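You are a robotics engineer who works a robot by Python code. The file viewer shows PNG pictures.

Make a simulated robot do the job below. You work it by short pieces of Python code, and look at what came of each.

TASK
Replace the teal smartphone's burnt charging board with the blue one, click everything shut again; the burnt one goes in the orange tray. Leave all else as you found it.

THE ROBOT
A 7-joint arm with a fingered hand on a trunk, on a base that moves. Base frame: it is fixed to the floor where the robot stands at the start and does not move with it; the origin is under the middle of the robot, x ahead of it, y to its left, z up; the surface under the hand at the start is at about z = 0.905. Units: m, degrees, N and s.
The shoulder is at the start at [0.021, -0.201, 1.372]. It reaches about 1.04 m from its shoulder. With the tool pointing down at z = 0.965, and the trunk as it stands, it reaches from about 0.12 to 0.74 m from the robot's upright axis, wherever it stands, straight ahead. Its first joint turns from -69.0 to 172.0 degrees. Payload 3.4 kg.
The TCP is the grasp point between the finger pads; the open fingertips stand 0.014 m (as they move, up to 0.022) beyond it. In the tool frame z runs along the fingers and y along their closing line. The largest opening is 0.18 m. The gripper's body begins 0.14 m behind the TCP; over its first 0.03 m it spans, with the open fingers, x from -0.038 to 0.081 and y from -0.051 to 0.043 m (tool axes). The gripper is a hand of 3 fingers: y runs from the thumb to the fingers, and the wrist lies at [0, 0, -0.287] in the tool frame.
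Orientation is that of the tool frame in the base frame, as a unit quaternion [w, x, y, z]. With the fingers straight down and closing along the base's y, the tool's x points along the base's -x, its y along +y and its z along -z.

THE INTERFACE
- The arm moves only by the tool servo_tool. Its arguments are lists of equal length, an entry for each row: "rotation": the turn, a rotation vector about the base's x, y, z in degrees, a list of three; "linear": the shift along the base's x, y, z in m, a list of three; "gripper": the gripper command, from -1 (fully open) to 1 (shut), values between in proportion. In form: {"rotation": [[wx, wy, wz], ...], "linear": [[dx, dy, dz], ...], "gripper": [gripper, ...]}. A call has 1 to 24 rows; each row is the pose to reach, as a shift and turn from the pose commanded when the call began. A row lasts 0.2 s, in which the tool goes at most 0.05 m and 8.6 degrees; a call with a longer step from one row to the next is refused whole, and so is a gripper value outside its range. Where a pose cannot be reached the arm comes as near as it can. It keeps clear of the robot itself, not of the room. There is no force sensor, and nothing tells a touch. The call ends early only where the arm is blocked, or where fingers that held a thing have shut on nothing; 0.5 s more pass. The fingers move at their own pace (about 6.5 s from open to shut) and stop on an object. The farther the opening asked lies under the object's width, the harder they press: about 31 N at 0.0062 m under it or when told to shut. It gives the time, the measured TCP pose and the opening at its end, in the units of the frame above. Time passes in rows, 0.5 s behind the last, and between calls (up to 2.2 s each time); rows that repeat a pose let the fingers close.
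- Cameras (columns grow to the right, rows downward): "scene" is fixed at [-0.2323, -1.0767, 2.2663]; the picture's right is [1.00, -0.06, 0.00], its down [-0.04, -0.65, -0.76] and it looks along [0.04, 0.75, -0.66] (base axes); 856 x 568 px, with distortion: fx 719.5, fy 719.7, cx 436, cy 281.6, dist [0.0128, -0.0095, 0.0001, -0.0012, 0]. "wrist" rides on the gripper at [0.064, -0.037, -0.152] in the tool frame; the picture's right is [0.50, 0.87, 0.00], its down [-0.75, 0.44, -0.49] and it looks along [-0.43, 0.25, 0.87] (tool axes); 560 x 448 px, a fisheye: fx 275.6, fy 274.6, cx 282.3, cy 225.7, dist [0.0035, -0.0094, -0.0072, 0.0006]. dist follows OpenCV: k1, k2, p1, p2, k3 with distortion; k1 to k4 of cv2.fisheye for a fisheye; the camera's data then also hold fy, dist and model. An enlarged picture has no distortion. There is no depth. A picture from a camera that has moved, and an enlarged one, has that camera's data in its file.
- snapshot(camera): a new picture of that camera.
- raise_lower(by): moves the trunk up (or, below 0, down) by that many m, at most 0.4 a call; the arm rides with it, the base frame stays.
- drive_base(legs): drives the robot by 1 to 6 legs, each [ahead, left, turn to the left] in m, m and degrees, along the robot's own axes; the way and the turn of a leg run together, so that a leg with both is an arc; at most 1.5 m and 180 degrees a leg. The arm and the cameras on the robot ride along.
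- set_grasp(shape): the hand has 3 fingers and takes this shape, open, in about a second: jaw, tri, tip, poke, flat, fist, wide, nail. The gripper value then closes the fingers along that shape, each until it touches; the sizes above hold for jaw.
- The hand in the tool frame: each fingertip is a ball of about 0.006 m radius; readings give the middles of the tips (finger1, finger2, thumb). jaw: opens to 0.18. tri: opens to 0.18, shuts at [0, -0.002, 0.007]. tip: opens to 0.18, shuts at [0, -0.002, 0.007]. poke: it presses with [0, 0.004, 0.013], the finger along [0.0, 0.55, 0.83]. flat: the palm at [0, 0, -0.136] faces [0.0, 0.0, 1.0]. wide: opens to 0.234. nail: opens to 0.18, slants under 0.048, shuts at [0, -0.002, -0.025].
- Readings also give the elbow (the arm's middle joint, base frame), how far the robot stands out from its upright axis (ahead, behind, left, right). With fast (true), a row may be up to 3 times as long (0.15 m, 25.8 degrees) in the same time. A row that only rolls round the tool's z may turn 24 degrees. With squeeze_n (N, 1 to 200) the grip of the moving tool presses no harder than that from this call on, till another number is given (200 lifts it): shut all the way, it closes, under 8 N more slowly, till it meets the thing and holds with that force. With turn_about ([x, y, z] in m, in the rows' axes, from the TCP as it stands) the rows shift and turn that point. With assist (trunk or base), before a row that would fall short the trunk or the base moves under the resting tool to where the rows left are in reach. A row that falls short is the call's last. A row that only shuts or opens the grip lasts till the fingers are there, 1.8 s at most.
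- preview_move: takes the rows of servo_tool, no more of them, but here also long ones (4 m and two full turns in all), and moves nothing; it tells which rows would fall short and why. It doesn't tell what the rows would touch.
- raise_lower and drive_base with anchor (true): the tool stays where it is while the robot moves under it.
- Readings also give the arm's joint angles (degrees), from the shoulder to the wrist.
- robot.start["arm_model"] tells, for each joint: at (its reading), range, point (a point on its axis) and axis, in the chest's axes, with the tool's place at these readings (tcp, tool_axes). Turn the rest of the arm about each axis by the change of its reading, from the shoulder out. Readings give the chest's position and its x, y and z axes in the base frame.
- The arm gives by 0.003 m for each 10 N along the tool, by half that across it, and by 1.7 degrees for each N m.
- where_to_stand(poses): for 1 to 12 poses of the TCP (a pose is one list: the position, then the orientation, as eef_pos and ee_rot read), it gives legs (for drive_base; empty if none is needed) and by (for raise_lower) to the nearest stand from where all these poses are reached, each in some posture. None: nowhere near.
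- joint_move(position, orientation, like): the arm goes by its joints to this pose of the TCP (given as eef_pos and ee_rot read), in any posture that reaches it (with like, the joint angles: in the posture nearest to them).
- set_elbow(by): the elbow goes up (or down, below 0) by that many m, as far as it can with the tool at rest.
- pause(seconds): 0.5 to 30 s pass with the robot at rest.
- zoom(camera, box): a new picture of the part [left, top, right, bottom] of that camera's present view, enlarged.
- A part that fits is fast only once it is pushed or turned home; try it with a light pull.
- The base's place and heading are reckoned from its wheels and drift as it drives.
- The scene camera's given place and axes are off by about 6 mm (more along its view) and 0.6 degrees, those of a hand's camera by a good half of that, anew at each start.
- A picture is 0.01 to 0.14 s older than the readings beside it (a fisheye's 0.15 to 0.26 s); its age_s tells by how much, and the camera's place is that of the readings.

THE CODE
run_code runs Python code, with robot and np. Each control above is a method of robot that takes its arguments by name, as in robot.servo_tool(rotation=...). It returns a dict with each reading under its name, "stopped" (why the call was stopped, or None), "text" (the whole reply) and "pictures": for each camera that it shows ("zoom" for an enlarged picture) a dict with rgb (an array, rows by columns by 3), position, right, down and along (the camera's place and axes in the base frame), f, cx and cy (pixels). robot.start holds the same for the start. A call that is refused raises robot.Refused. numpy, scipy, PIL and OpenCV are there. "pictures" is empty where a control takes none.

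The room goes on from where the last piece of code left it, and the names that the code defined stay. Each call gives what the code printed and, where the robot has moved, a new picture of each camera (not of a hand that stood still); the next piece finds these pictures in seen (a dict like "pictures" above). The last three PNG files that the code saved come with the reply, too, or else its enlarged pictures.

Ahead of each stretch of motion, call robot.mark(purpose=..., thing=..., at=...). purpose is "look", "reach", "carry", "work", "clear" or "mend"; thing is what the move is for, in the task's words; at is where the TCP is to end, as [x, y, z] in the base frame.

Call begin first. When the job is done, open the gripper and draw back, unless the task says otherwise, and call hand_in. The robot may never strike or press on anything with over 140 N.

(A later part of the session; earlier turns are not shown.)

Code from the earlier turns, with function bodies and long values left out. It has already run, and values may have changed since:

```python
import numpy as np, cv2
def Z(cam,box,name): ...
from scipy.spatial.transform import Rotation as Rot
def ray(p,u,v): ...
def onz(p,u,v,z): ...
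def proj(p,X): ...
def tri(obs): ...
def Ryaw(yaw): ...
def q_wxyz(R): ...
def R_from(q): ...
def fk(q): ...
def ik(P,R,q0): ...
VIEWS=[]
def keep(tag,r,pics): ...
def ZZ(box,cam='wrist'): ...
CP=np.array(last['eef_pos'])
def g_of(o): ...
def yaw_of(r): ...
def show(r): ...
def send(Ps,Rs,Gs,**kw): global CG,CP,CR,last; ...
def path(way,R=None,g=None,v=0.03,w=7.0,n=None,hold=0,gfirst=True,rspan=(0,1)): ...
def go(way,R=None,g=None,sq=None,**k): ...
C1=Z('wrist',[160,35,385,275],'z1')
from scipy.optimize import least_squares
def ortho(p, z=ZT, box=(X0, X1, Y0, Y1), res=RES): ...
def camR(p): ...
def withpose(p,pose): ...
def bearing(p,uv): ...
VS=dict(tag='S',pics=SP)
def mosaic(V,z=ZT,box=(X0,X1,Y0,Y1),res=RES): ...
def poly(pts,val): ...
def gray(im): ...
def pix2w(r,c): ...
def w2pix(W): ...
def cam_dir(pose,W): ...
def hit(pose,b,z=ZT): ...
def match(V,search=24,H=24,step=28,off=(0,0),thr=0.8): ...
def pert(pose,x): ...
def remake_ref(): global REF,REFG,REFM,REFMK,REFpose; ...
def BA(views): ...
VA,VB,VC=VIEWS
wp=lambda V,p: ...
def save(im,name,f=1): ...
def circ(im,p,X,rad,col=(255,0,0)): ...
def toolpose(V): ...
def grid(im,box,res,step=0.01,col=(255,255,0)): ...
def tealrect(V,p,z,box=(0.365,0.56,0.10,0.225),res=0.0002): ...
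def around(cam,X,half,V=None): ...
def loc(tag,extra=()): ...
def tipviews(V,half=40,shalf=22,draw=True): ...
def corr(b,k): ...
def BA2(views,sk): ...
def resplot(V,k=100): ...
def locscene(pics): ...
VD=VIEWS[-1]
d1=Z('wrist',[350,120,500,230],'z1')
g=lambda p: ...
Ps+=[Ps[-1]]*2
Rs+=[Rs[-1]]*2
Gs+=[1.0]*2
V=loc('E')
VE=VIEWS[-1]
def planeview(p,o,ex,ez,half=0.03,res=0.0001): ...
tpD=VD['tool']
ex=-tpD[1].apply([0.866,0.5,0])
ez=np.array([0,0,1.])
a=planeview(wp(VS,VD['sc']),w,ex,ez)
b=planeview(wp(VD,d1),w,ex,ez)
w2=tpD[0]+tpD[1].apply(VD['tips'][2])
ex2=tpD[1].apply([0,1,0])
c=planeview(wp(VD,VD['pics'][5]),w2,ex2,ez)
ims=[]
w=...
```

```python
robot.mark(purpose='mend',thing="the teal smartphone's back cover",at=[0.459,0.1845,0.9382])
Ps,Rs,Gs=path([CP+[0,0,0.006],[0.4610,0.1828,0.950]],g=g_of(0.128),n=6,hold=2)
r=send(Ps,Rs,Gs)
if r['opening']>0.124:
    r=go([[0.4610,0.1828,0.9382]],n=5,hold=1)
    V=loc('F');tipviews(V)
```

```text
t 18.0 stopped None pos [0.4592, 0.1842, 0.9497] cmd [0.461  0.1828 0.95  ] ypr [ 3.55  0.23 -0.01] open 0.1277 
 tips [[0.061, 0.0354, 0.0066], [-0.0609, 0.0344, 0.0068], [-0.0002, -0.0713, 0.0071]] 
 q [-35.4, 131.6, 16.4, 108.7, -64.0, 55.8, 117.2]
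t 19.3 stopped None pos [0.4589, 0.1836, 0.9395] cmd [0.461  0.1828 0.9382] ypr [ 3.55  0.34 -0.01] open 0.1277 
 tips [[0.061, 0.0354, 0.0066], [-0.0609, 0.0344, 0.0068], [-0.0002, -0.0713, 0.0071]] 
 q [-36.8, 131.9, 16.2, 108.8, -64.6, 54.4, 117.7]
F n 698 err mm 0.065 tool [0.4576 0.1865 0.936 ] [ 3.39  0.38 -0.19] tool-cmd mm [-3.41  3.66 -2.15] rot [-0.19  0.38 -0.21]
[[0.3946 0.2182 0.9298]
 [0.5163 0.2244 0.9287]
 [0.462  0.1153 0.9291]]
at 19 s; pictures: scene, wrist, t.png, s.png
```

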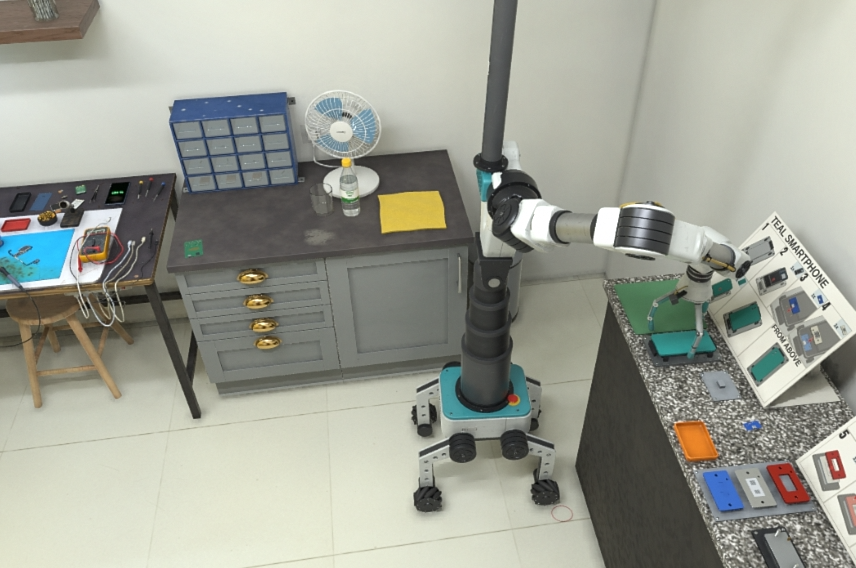

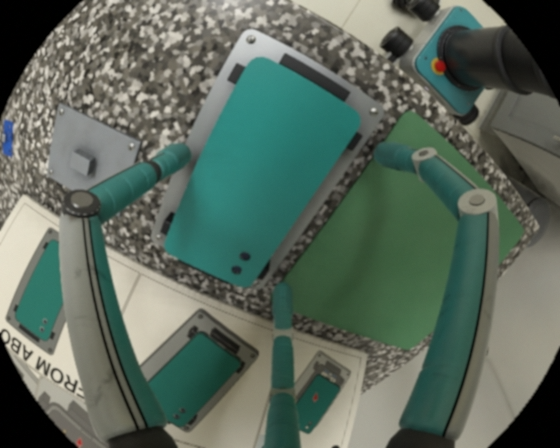

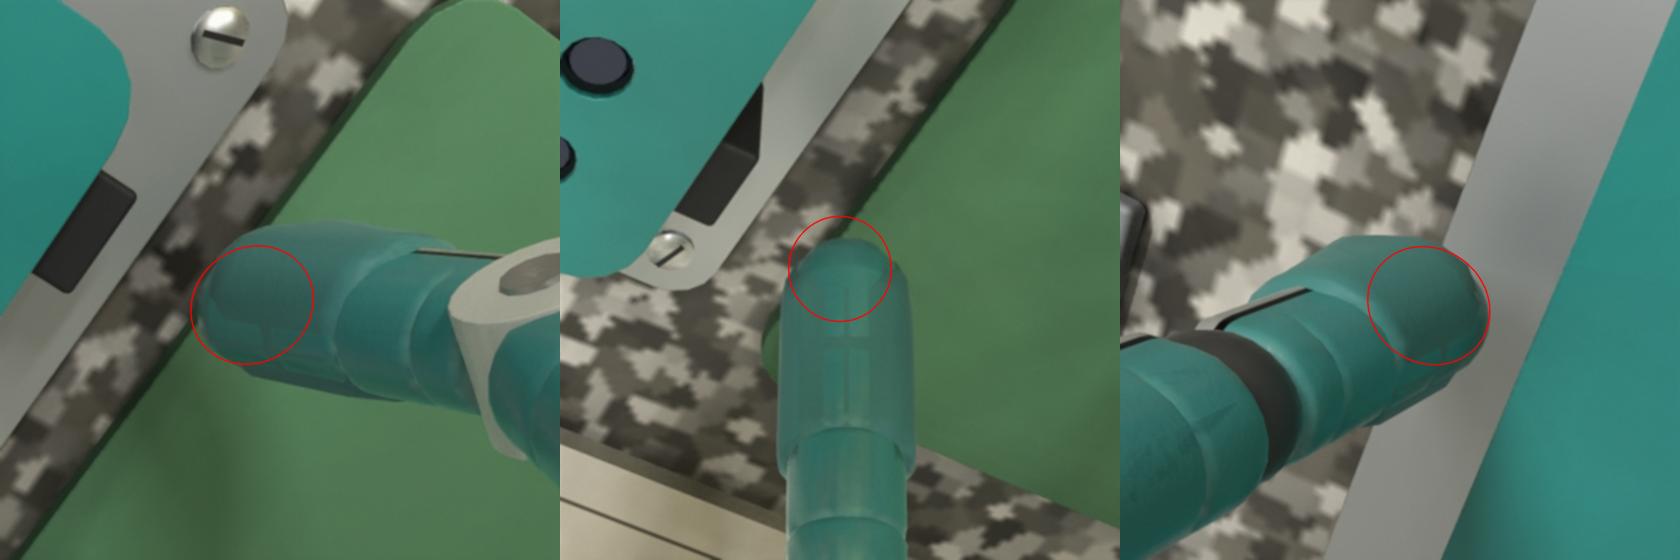

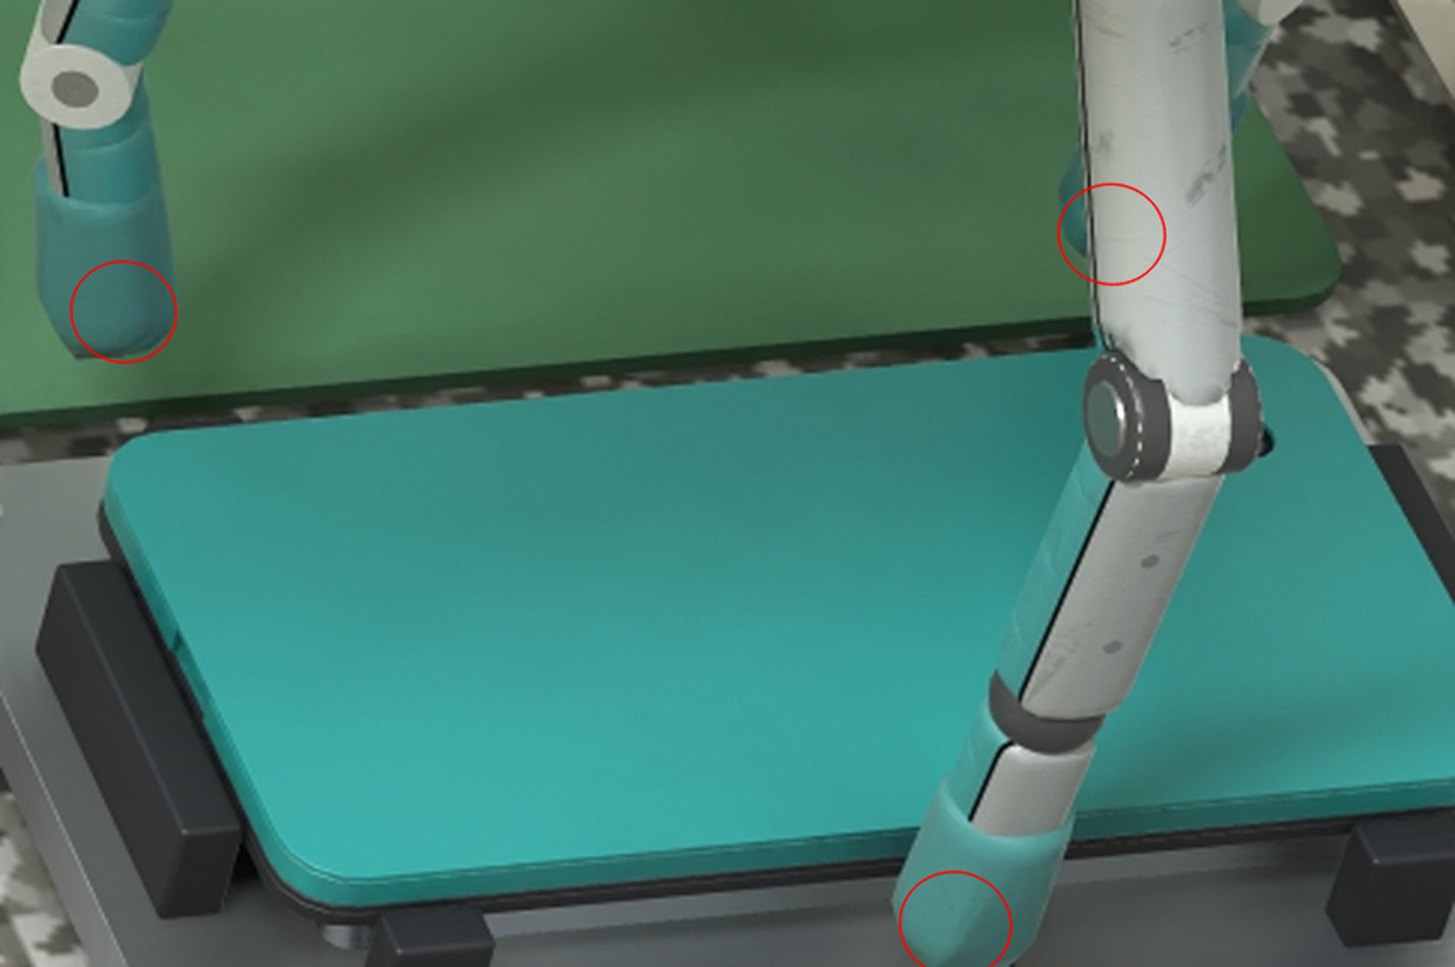

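```python
Ps,Rs,Gs=path([CP+[0,0,-0.0017]],g=1.0,n=2,hold=2)
r=send(Ps,Rs,Gs,squeeze_n=10)
V=loc('G');tipviews(V)
```

```text
t 24.0 stopped None pos [0.4585, 0.1849, 0.9362] cmd [0.461  0.1828 0.9365] ypr [ 3.55  0.34 -0.01] open 0.0796 
 tips [[0.0229, 0.0156, 0.007], [-0.024, 0.0158, 0.0058], [-0.0003, -0.0641, 0.0066]] 
 q [-37.0, 132.0, 16.2, 108.7, -64.7, 54.1, 117.7]
G n 685 err mm 0.064 tool [0.4578 0.1863 0.9336] [ 3.35  0.34 -0.2 ] tool-cmd mm [-3.18  3.53 -2.89] rot [-0.2   0.34 -0.25]
[[0.434  0.2005 0.9267]
 [0.4808 0.2035 0.9276]
 [0.4618 0.1223 0.9272]]
at 24 s; pictures: scene, wrist, t.png, s.png
```

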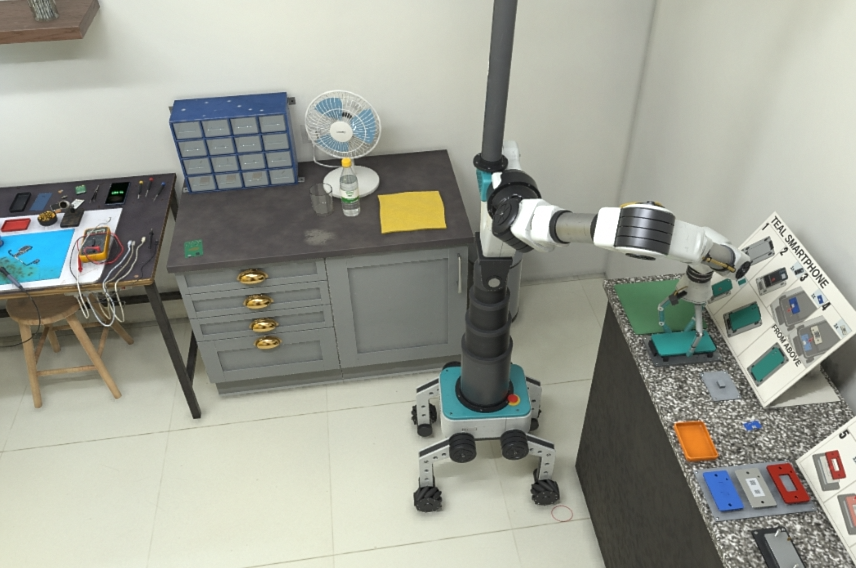

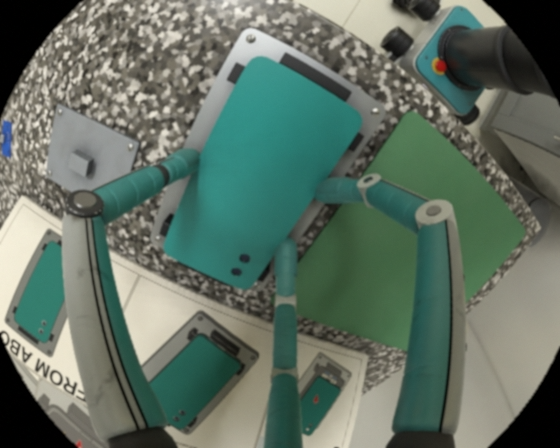

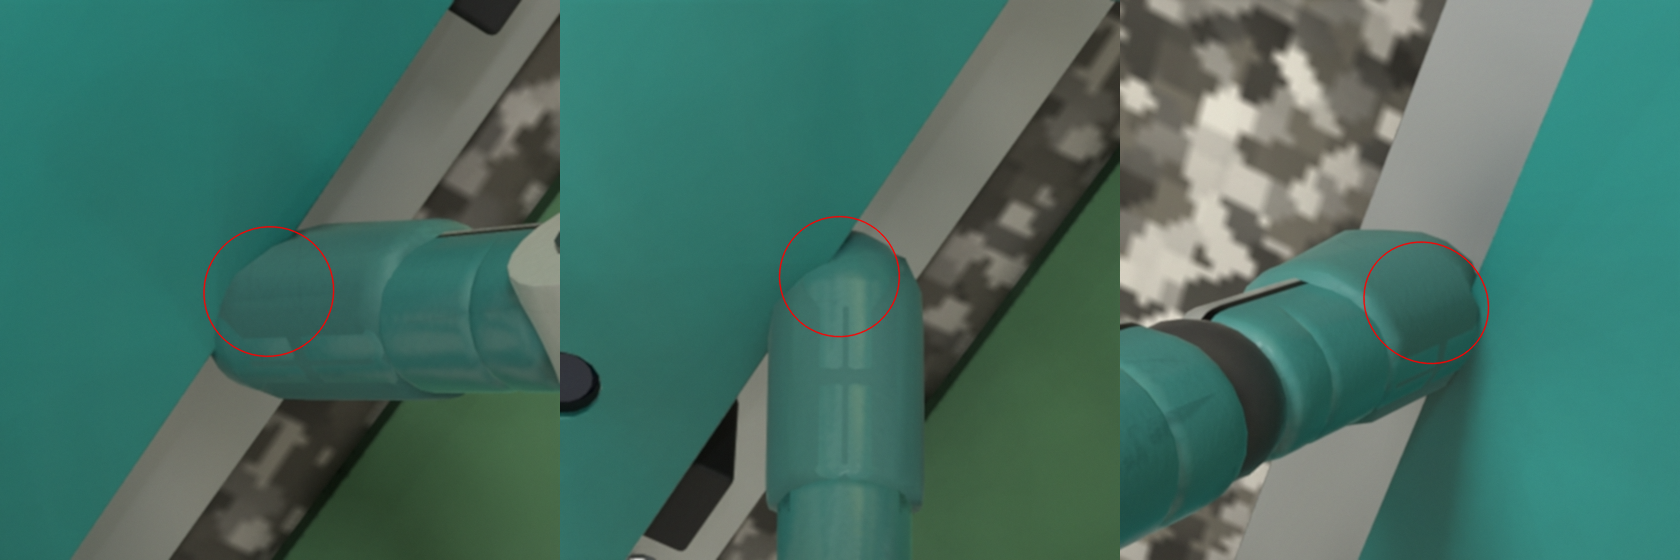

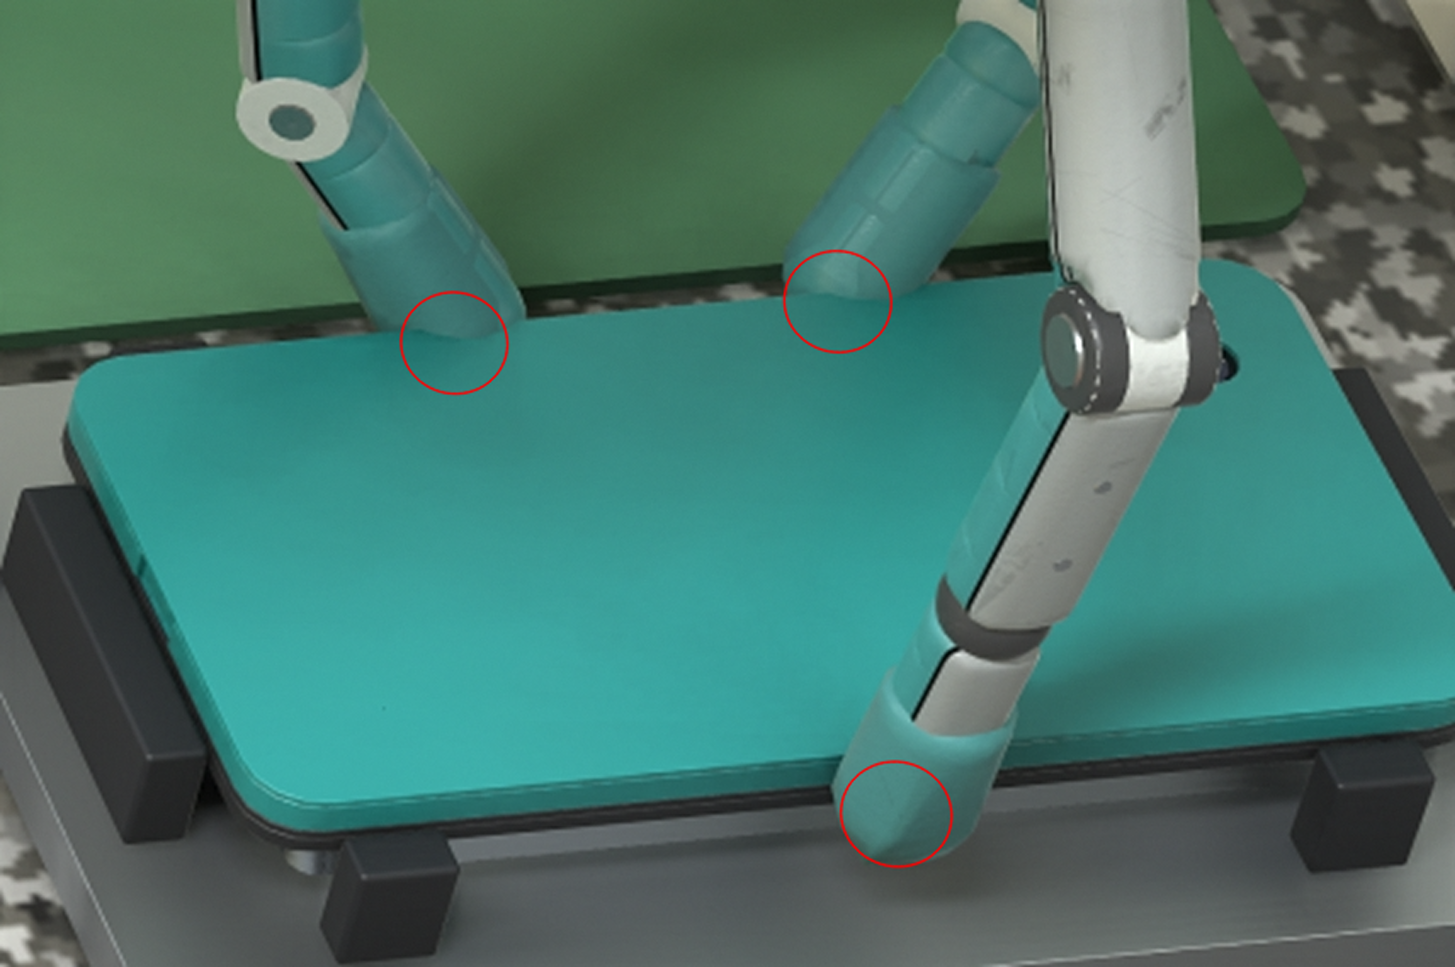

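```python
VG=VIEWS[-1]
robot.mark(purpose='work',thing="the teal smartphone's back cover",at=[0.4585,0.185,0.9545])
r=go([CP+[0,0,0.018]],n=10,hold=1)
V=loc('H');tipviews(V,shalf=26)
```

```text
t 26.3 stopped None pos [0.4593, 0.1846, 0.955] cmd [0.461  0.1828 0.9545] ypr [ 3.55  0.23 -0.01] open 0.0792 
 tips [[0.0194, 0.0131, 0.0059], [-0.0246, 0.0132, 0.0051], [-0.0006, -0.0662, 0.0064]] 
 q [-34.8, 131.7, 16.2, 108.7, -63.6, 56.1, 116.9]
H n 752 err mm 0.078 tool [0.4581 0.1856 0.9497] [ 3.4   0.34 -0.15] tool-cmd mm [-2.9   2.81 -4.83] rot [-0.15  0.34 -0.2 ]
[[0.4379 0.1975 0.9439]
 [0.4818 0.2002 0.9444]
 [0.4626 0.1195 0.9434]]
at 26 s; pictures: scene, wrist, t.png, s.png
```

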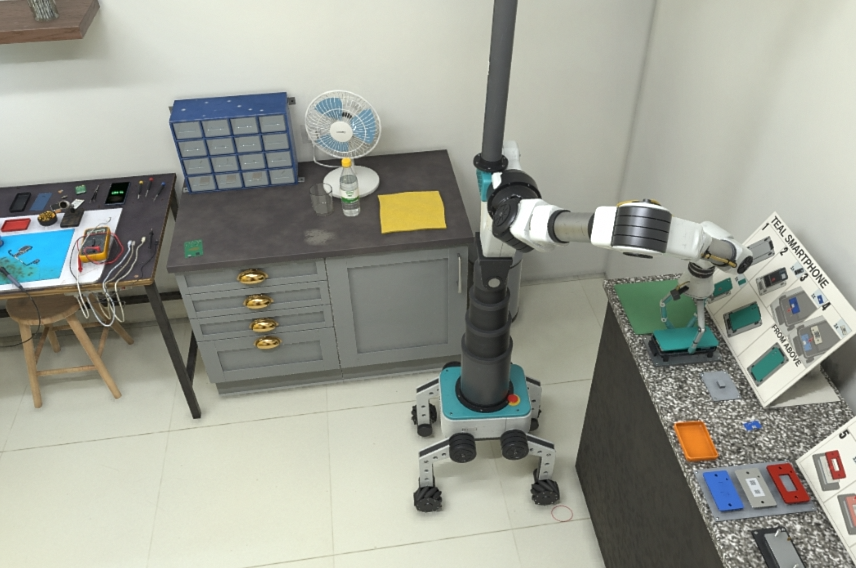

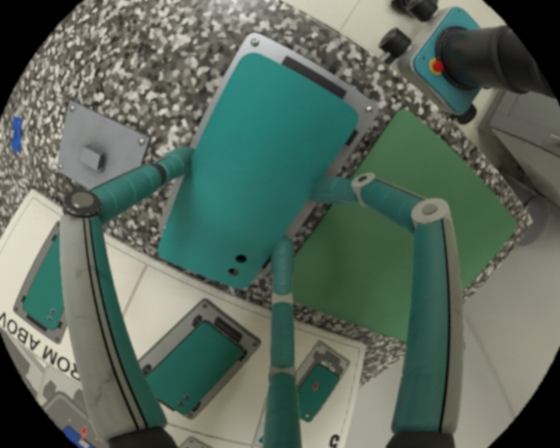

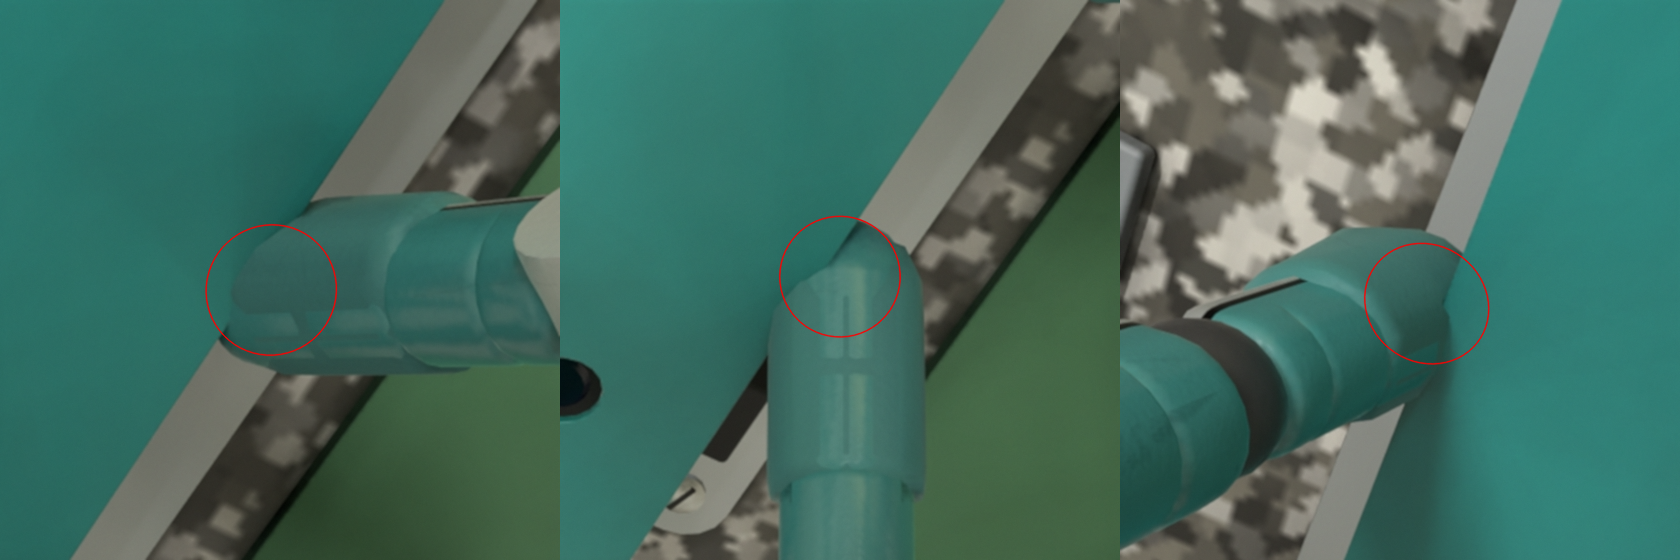

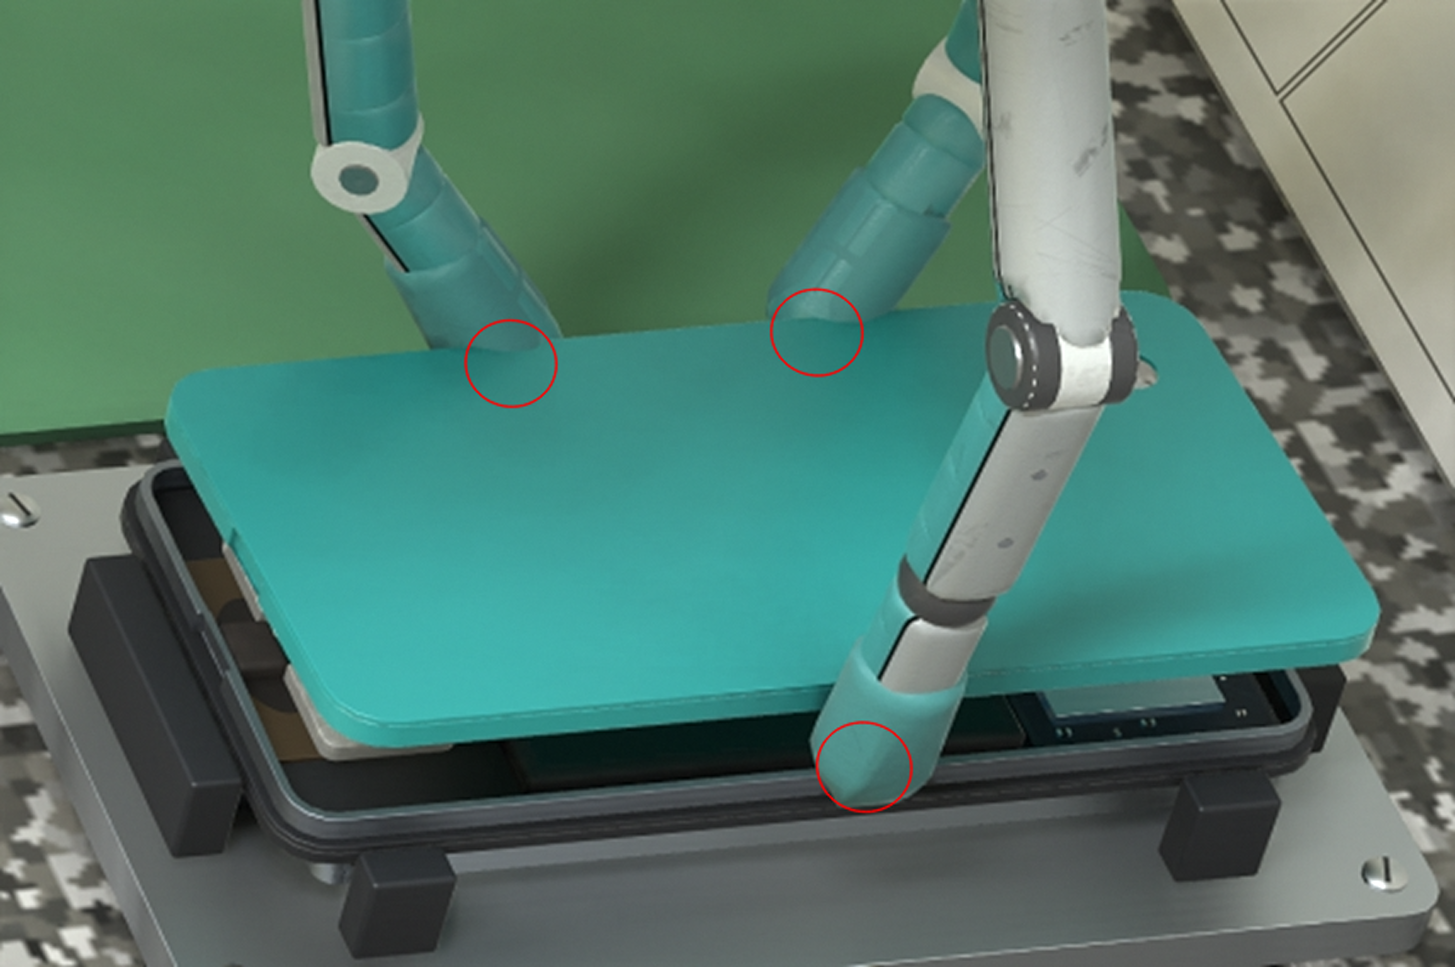

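```python
VH=VIEWS[-1]
ps=around('scene',[0.515,0.046,0.915],16);pw=around('wrist',[0.515,0.046,0.915],35,VH)
bx=(0.475,0.555,0.0,0.095)
ims=[]
for z in (0.909,0.921):
    ims.append(np.hstack([grid(ortho(p,z,bx,0.00016)[0],bx,0.00016) for p in (wp(VS,ps),wp(VH,pw),wp(VA,VA['pics'][1]))]))
save(np.vstack(ims),'o')
```

```text
at 26 s; pictures: o.png
```

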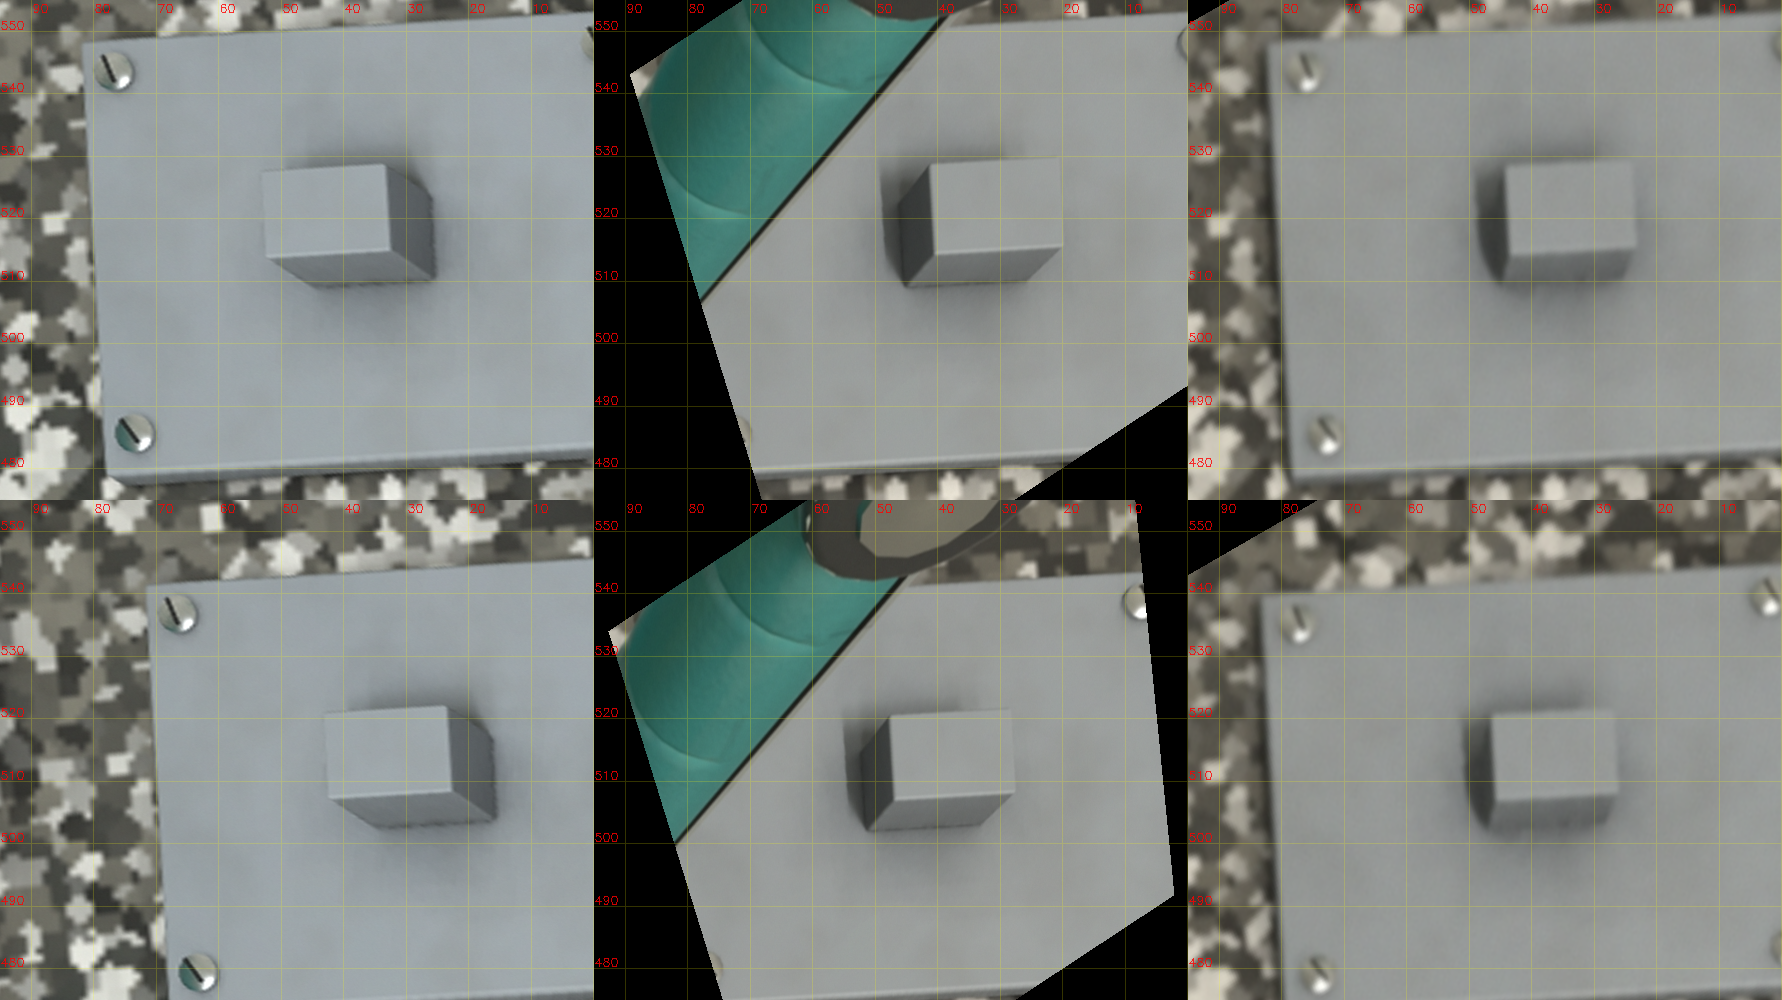

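```python
H1=ZZ([150,35,375,300])
save(np.hstack([tealrect(VH,H1,0.950),tealrect(VS,VH['sc'],0.951)]),'o')
```

```text
H centre [0.4608 0.1619] size 0.1522 0.1179 ang 85.26
S centre [0.4514 0.1661] size 0.1726 0.1176 ang 90.0
at 26 s; pictures: o.png
```

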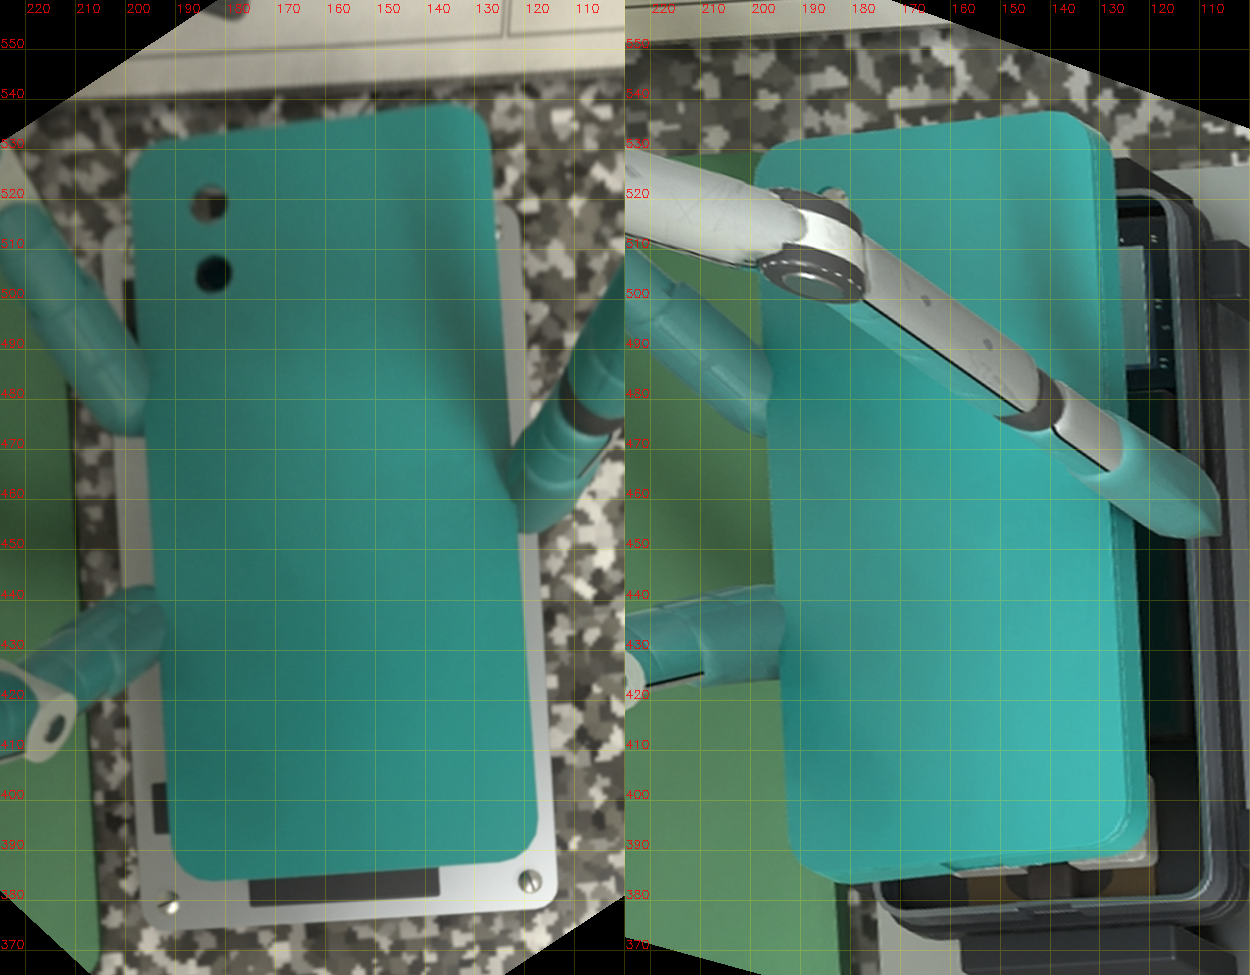

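```python
def rrect(L,W,R,ds=0.001):
    P=[];N=[]
    a,b=L/2-R,W/2-R
    for sx,sy,t0 in [(1,1,0),(-1,1,90),(-1,-1,180),(1,-1,270)]:
        for t in np.radians(t0+np.linspace(0,90,max(3,int(R*1.57/ds)))):
            n=np.array([np.cos(t),np.sin(t),0]);P.append(np.array([sx*a,sy*b,0])+R*n);N.append(n)
    for s in (1,-1):
        for x in np.arange(-a+ds/2,a,ds):P.append([x,s*W/2,0]);N.append([0,s,0])
        for y in np.arange(-b+ds/2,b,ds):P.append([s*L/2,y,0]);N.append([s,0,0])
    return np.array(P,float),np.array(N,float)
def ring(c,R,n=24):
    t=np.linspace(0,2*np.pi,n,endpoint=False);N=np.stack([np.cos(t),np.sin(t),0*t],-1)
    return np.array(c)+R*N,-N
def samp(img,uv):
    return cv2.remap(img,uv[...,0].astype(np.float32),uv[...,1].astype(np.float32),cv2.INTER_LINEAR)
def edges(model,pose,p,rng,excl=(),thr=12):
    P,N,Hh=model;W=pose[0]+pose[1].apply(P);Nw=pose[1].apply(N)
    face=np.einsum('ij,ij->i',Nw,p['position']-W)>0
    P=P.copy();P[face,2]-=Hh[face];W=pose[0]+pose[1].apply(P)
    T=pose[1].apply(np.cross([0,0,1.],N))
    uv=proj(p,W);t=proj(p,W+T*1e-4)-uv;t/=np.linalg.norm(t,axis=1,keepdims=True);n=np.stack([t[:,1],-t[:,0]],-1)
    sc=p['f']/np.median((W-p['position'])@p['along']);k=max(3,int(rng*sc*2));s=np.arange(-k,k+1)*0.5
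    img=cv2.GaussianBlur(p['rgb'].astype(np.float32),(0,0),0.8)
    Q=uv[:,None]+s[None,:,None]*n[:,None]
    g=np.linalg.norm(samp(img,Q+n[:,None])-samp(img,Q-n[:,None]),axis=-1)
    i=g.argmax(1);h,w=img.shape[:2]
    ok=(i>0)&(i<2*k)&(g.max(1)>thr)&(uv[:,0]>k)&(uv[:,0]<w-k)&(uv[:,1]>k)&(uv[:,1]<h-k)
    for (A,B,rad) in excl:
        d=W-p['position'];d/=np.linalg.norm(d,axis=1,keepdims=True)
        for f in np.linspace(0,1,12):
            ok&=np.linalg.norm(np.cross(A+(B-A)*f-p['position'],d),axis=1)>rad
    i=np.clip(i,1,2*k-1);r=np.arange(len(i));den=g[r,i-1]-2*g[r,i]+g[r,i+1]
    off=s[i]+0.25*(g[r,i-1]-g[r,i+1])/np.where(np.abs(den)>1e-6,den,-1)
    return P[ok],(uv+off[:,None]*n)[ok],n[ok]
def fit(model,pose,pics,rngs=(0.003,0.0015,0.0006),excl=(),free=(1,1,1,1,1,1),thr=12):
    free=np.array(free,float)
    for rng in rngs:
        E=[edges(model,pose,p,rng,excl,thr) for p in pics]
        def res(x):
            q=pert(pose,x*free)
            return np.concatenate([np.einsum('ij,ij->i',proj(p,q[0]+q[1].apply(P))-U,n) for p,(P,U,n) in zip(pics,E) if len(P)]+[x*1.0])
        sol=least_squares(res,np.zeros(6),loss='soft_l1',f_scale=0.7,x_scale=0.001)
        sol=least_squares(res,sol.x,loss='cauchy',f_scale=0.7,x_scale=0.001);pose=pert(pose,sol.x*free)
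    print('fit',pose[0].round(5)*1000,pose[1].as_euler('ZYX',degrees=True).round(2),'n',len(sol.fun),'med px',np.median(np.abs(sol.fun)).round(2))
    return pose
def draw(model,pose,p,im=None,col=(255,0,0)):
    im=p['rgb'].copy() if im is None else im
    for u in proj(p,pose[0]+pose[1].apply(model[0])): cv2.circle(im,(int(u[0]*16),int(u[1]*16)),10,col,-1,cv2.LINE_AA,4)
    return im
def Rz(a): return Rot.from_euler('z',a,degrees=True)
for L,W_,R_ in [(0.1483,0.0723,0.009),(0.148,0.072,0.009),(0.148,0.072,0.008),(0.148,0.072,0.010)]:
    P,N=rrect(L,W_,R_);COV=(P,N,np.zeros(len(P)))
    COV0=fit(COV,(np.array([0.4589,0.1624,0.9335]),Rz(3.3)),[wp(VC,C1)])
    COV0=fit(COV,(np.array([0.4589,0.1624,0.9335]),Rz(3.3)),[wp(VIEWS[-3],p) for p in VIEWS[-3]['pics']])
P,N=rrect(0.1482,0.0721,0.009);COV=(P,N,np.zeros(len(P)))
cv=fit(COV,(np.array([0.461,0.160,0.951]),Rot.from_euler('ZYX',[3.8,0,-3.5],degrees=True)),[wp(VH,H1)])
save(np.hstack([draw(COV,cv,wp(VH,H1)),draw(COV,cv,wp(VS,VH['sc']))[:560]]),'o')
```

```text
fit [459.01 162.64 932.6 ] [ 3.27 -0.52 -0.49] n 421 med px 0.21
fit [458.96 162.6  932.75] [ 3.3  -0.38 -0.24] n 695 med px 0.29
fit [458.9  162.54 933.2 ] [ 3.29 -0.35 -0.24] n 420 med px 0.18
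fit [458.85 162.51 933.29] [ 3.31 -0.23 -0.06] n 695 med px 0.24
fit [458.94 162.57 933.13] [ 3.28 -0.38 -0.46] n 415 med px 0.2
fit [458.87 162.51 933.19] [ 3.32 -0.25  0.05] n 694 med px 0.29
fit [458.89 162.54 933.21] [ 3.29 -0.43 -0.29] n 409 med px 0.19
fit [458.85 162.51 933.28] [ 3.31 -0.25 -0.07] n 664 med px 0.22
fit [459.63 159.   953.28] [ 3.97  0.76 -4.08] n 380 med px 0.22
at 26 s; pictures: o.png
```

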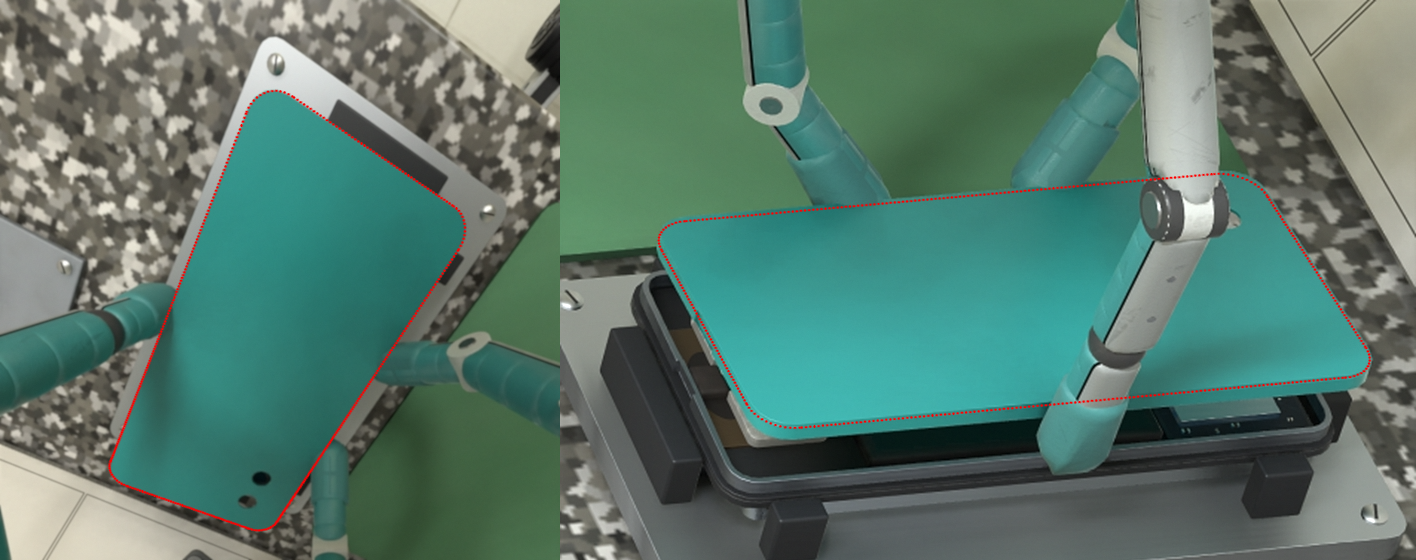

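```python
P,N=rrect(0.148,0.072,0.009);COV=(P,N,np.zeros(len(P)))
PH=(np.array([0.45887,0.16252,0.9333]),Rz(3.3))
_path=path
def taper(Ps,Rs,Gs,k=2):
    # ease the last step out over k more rows
    a,b=Ps[-2],Ps[-1];rv=(Rs[-1]*Rs[-2].inv()).as_rotvec()
    fr=[0.8,0.97,1.0] if k==2 else [0.85,0.98,0.999,1.0]
    return Ps[:-1]+[a+(b-a)*f for f in fr],Rs[:-1]+[Rot.from_rotvec(rv*f)*Rs[-2] for f in fr],Gs[:-1]+[Gs[-1]]*len(fr)
def gos(way,R=None,g=None,sq=None,k=3,**kw):
    Ps,Rs,Gs=taper(*path(way,R,g,**kw),k=k)
    return send(Ps,Rs,Gs,**({} if sq is None else {'squeeze_n':sq}))
tgt=CP+[0.0568,-0.1233,-0.0305]
robot.mark(purpose='carry',thing="the teal smartphone's back cover",at=list(map(float,tgt)))
r=gos([CP+[0.005,-0.015,0.010],tgt+[-0.004,0.012,0.038],tgt+[0,0,0.006]],v=0.02)
V=loc('I')
I1=ZZ([150,35,375,300])
def carry(pose,V0,V1):
    R=V1['pose'][1]*V0['pose'][1].inv(); return (V1['pose'][0]+R.apply(pose[0]-V0['pose'][0]),R*pose[1])
cv2_=fit(COV,carry(cv,VH,V),[wp(V,I1)]);VI=V
tipviews(V,shalf=28)
```

```text
t 29.4 stopped None pos [0.516, 0.0611, 0.9293] cmd [0.5178 0.0595 0.93  ] ypr [ 3.55  0.34 -0.01] open 0.0793 
 tips [[0.0194, 0.0131, 0.0059], [-0.0246, 0.0132, 0.0051], [-0.0006, -0.0662, 0.0064]] 
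 q [-40.8, 124.9, 15.1, 89.8, -61.3, 60.2, 96.6]
I n 712 err mm 0.091 tool [0.5151 0.0626 0.9265] [ 3.39  0.38 -0.13] tool-cmd mm [-2.69  3.11 -3.51] rot [-0.13  0.38 -0.21]
fit [516.44  35.95 930.37] [ 4.11  0.86 -3.82] n 365 med px 0.22
[[ 0.4949  0.0745  0.9207]
 [ 0.5389  0.0772  0.9212]
 [ 0.5196 -0.0035  0.9202]]
at 29 s; pictures: scene, wrist, t.png, s.png
```

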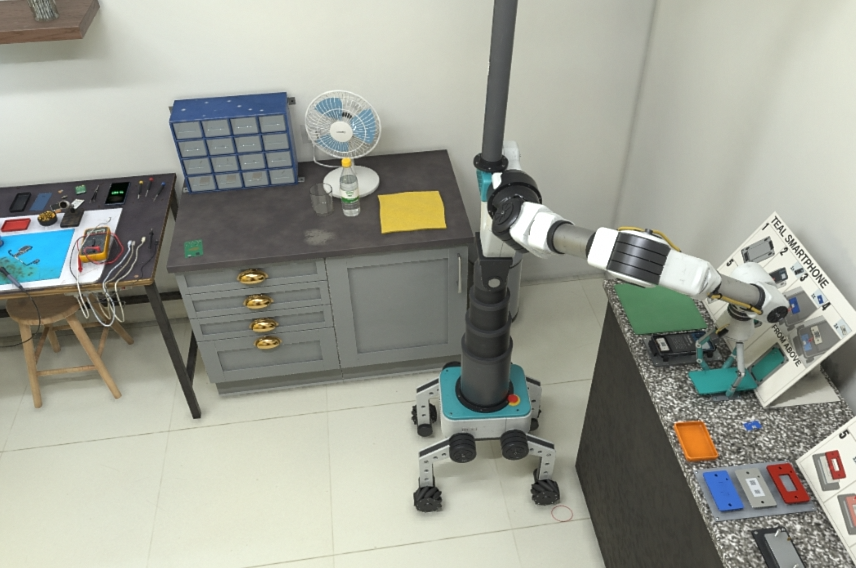

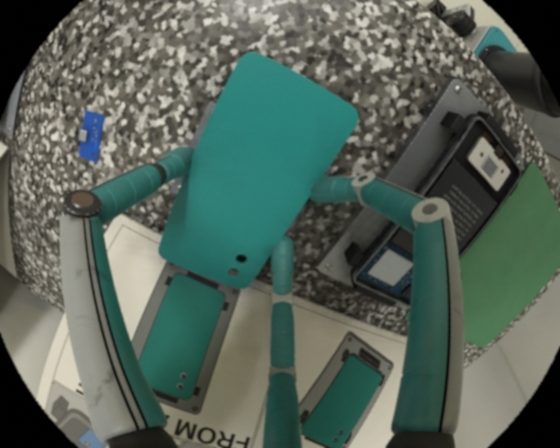

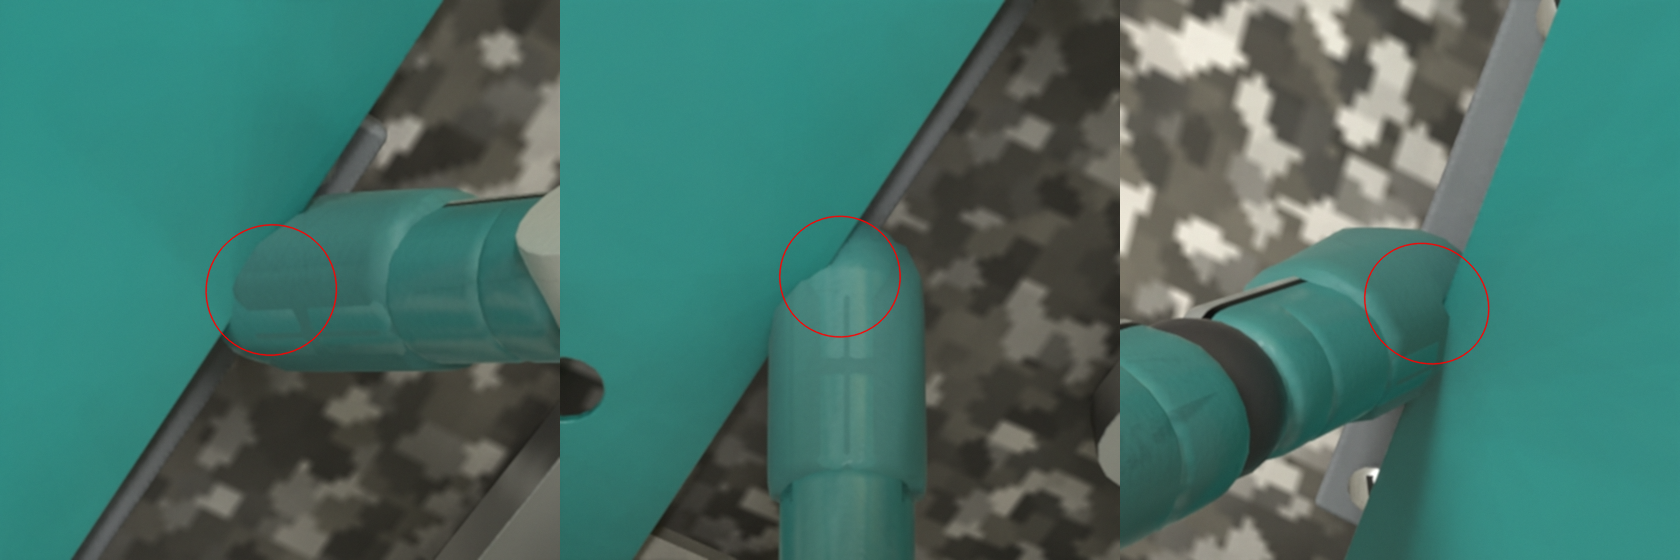

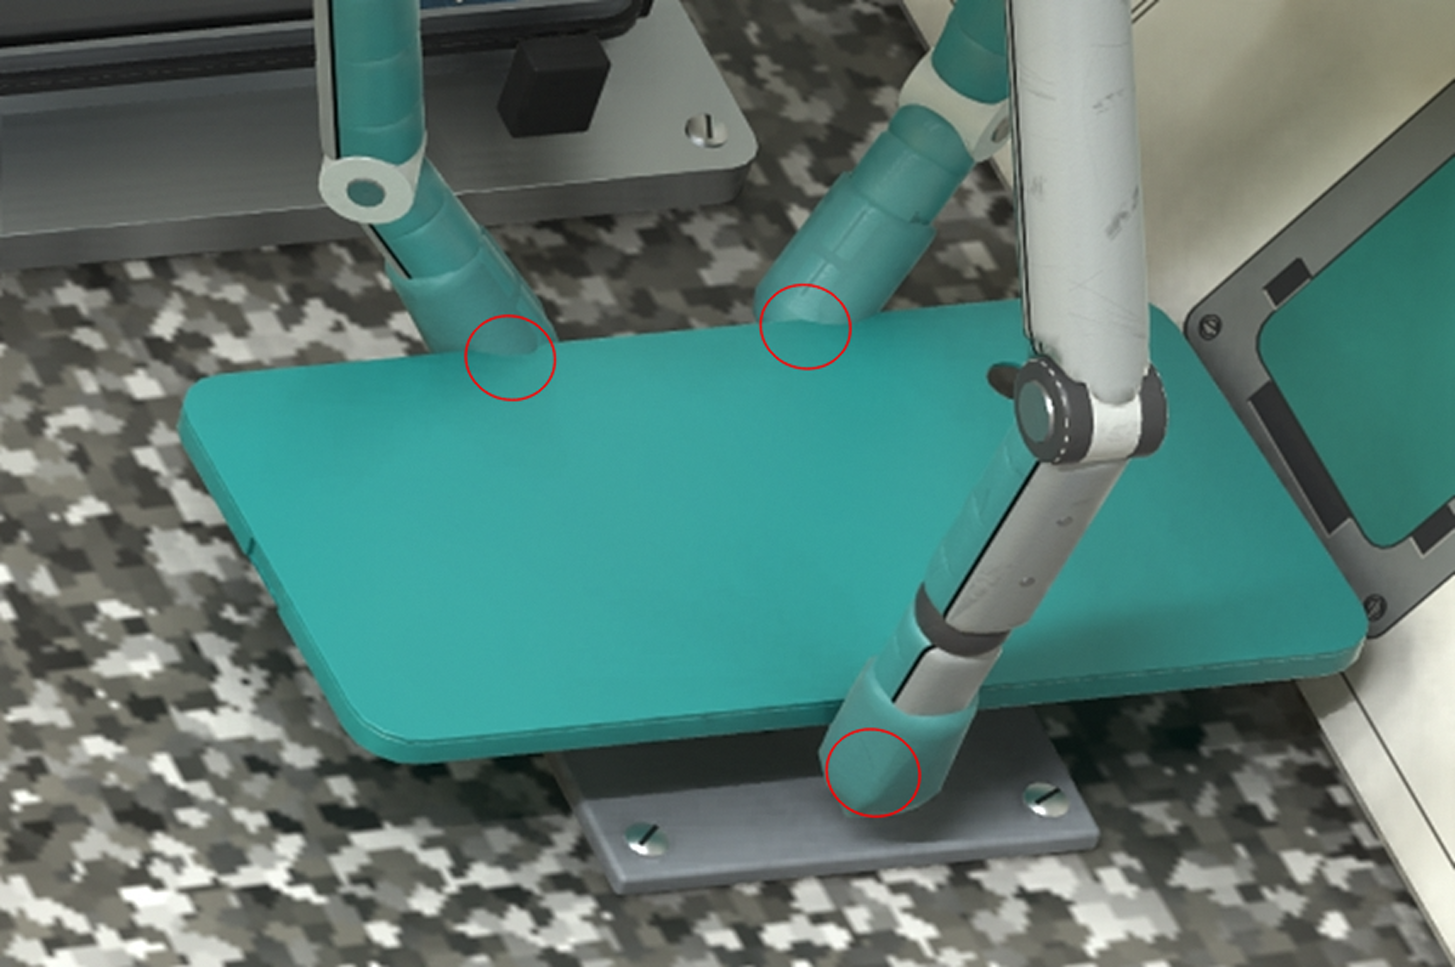

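```python
IB=around('wrist',[0.548,-0.08,0.906],35,VI); IS=around('wrist',[0.405,0.159,0.93],45,VI)
Ps,Rs,Gs=path([CP+[0,-0.004,-0.003],CP+[0,-0.004,-0.0065]],n=4)
Ps+=[Ps[-1]+[0,0,-0.0002]]+[Ps[-1]+[0,0,-0.0002]]*2;Rs+=[Rs[-1]]*3;Gs+=[1.0]+[g_of(0.136)]*2
r=send(Ps,Rs,Gs)
V=loc('J');VJ=V
J1=ZZ([150,35,375,300])
tipviews(V,shalf=28)
```

```text
t 33.3 stopped None pos [0.5162, 0.0587, 0.9227] cmd [0.5178 0.0555 0.9233] ypr [ 3.55  0.23 -0.01] open 0.1367 
 tips [[0.0639, 0.0371, 0.0071], [-0.0636, 0.037, 0.0073], [-0.0001, -0.0744, 0.0079]] 
 q [-41.4, 124.7, 14.9, 89.6, -61.4, 59.5, 96.3]
J n 713 err mm 0.091 tool [0.5147 0.0593 0.9196] [ 3.38  0.34 -0.14] tool-cmd mm [-3.11  3.78 -3.67] rot [-0.14  0.34 -0.22]
[[ 0.4487  0.0925  0.9128]
 [ 0.576   0.0999  0.9119]
 [ 0.5191 -0.015   0.9119]]
at 33 s; pictures: scene, wrist, t.png, s.png
```

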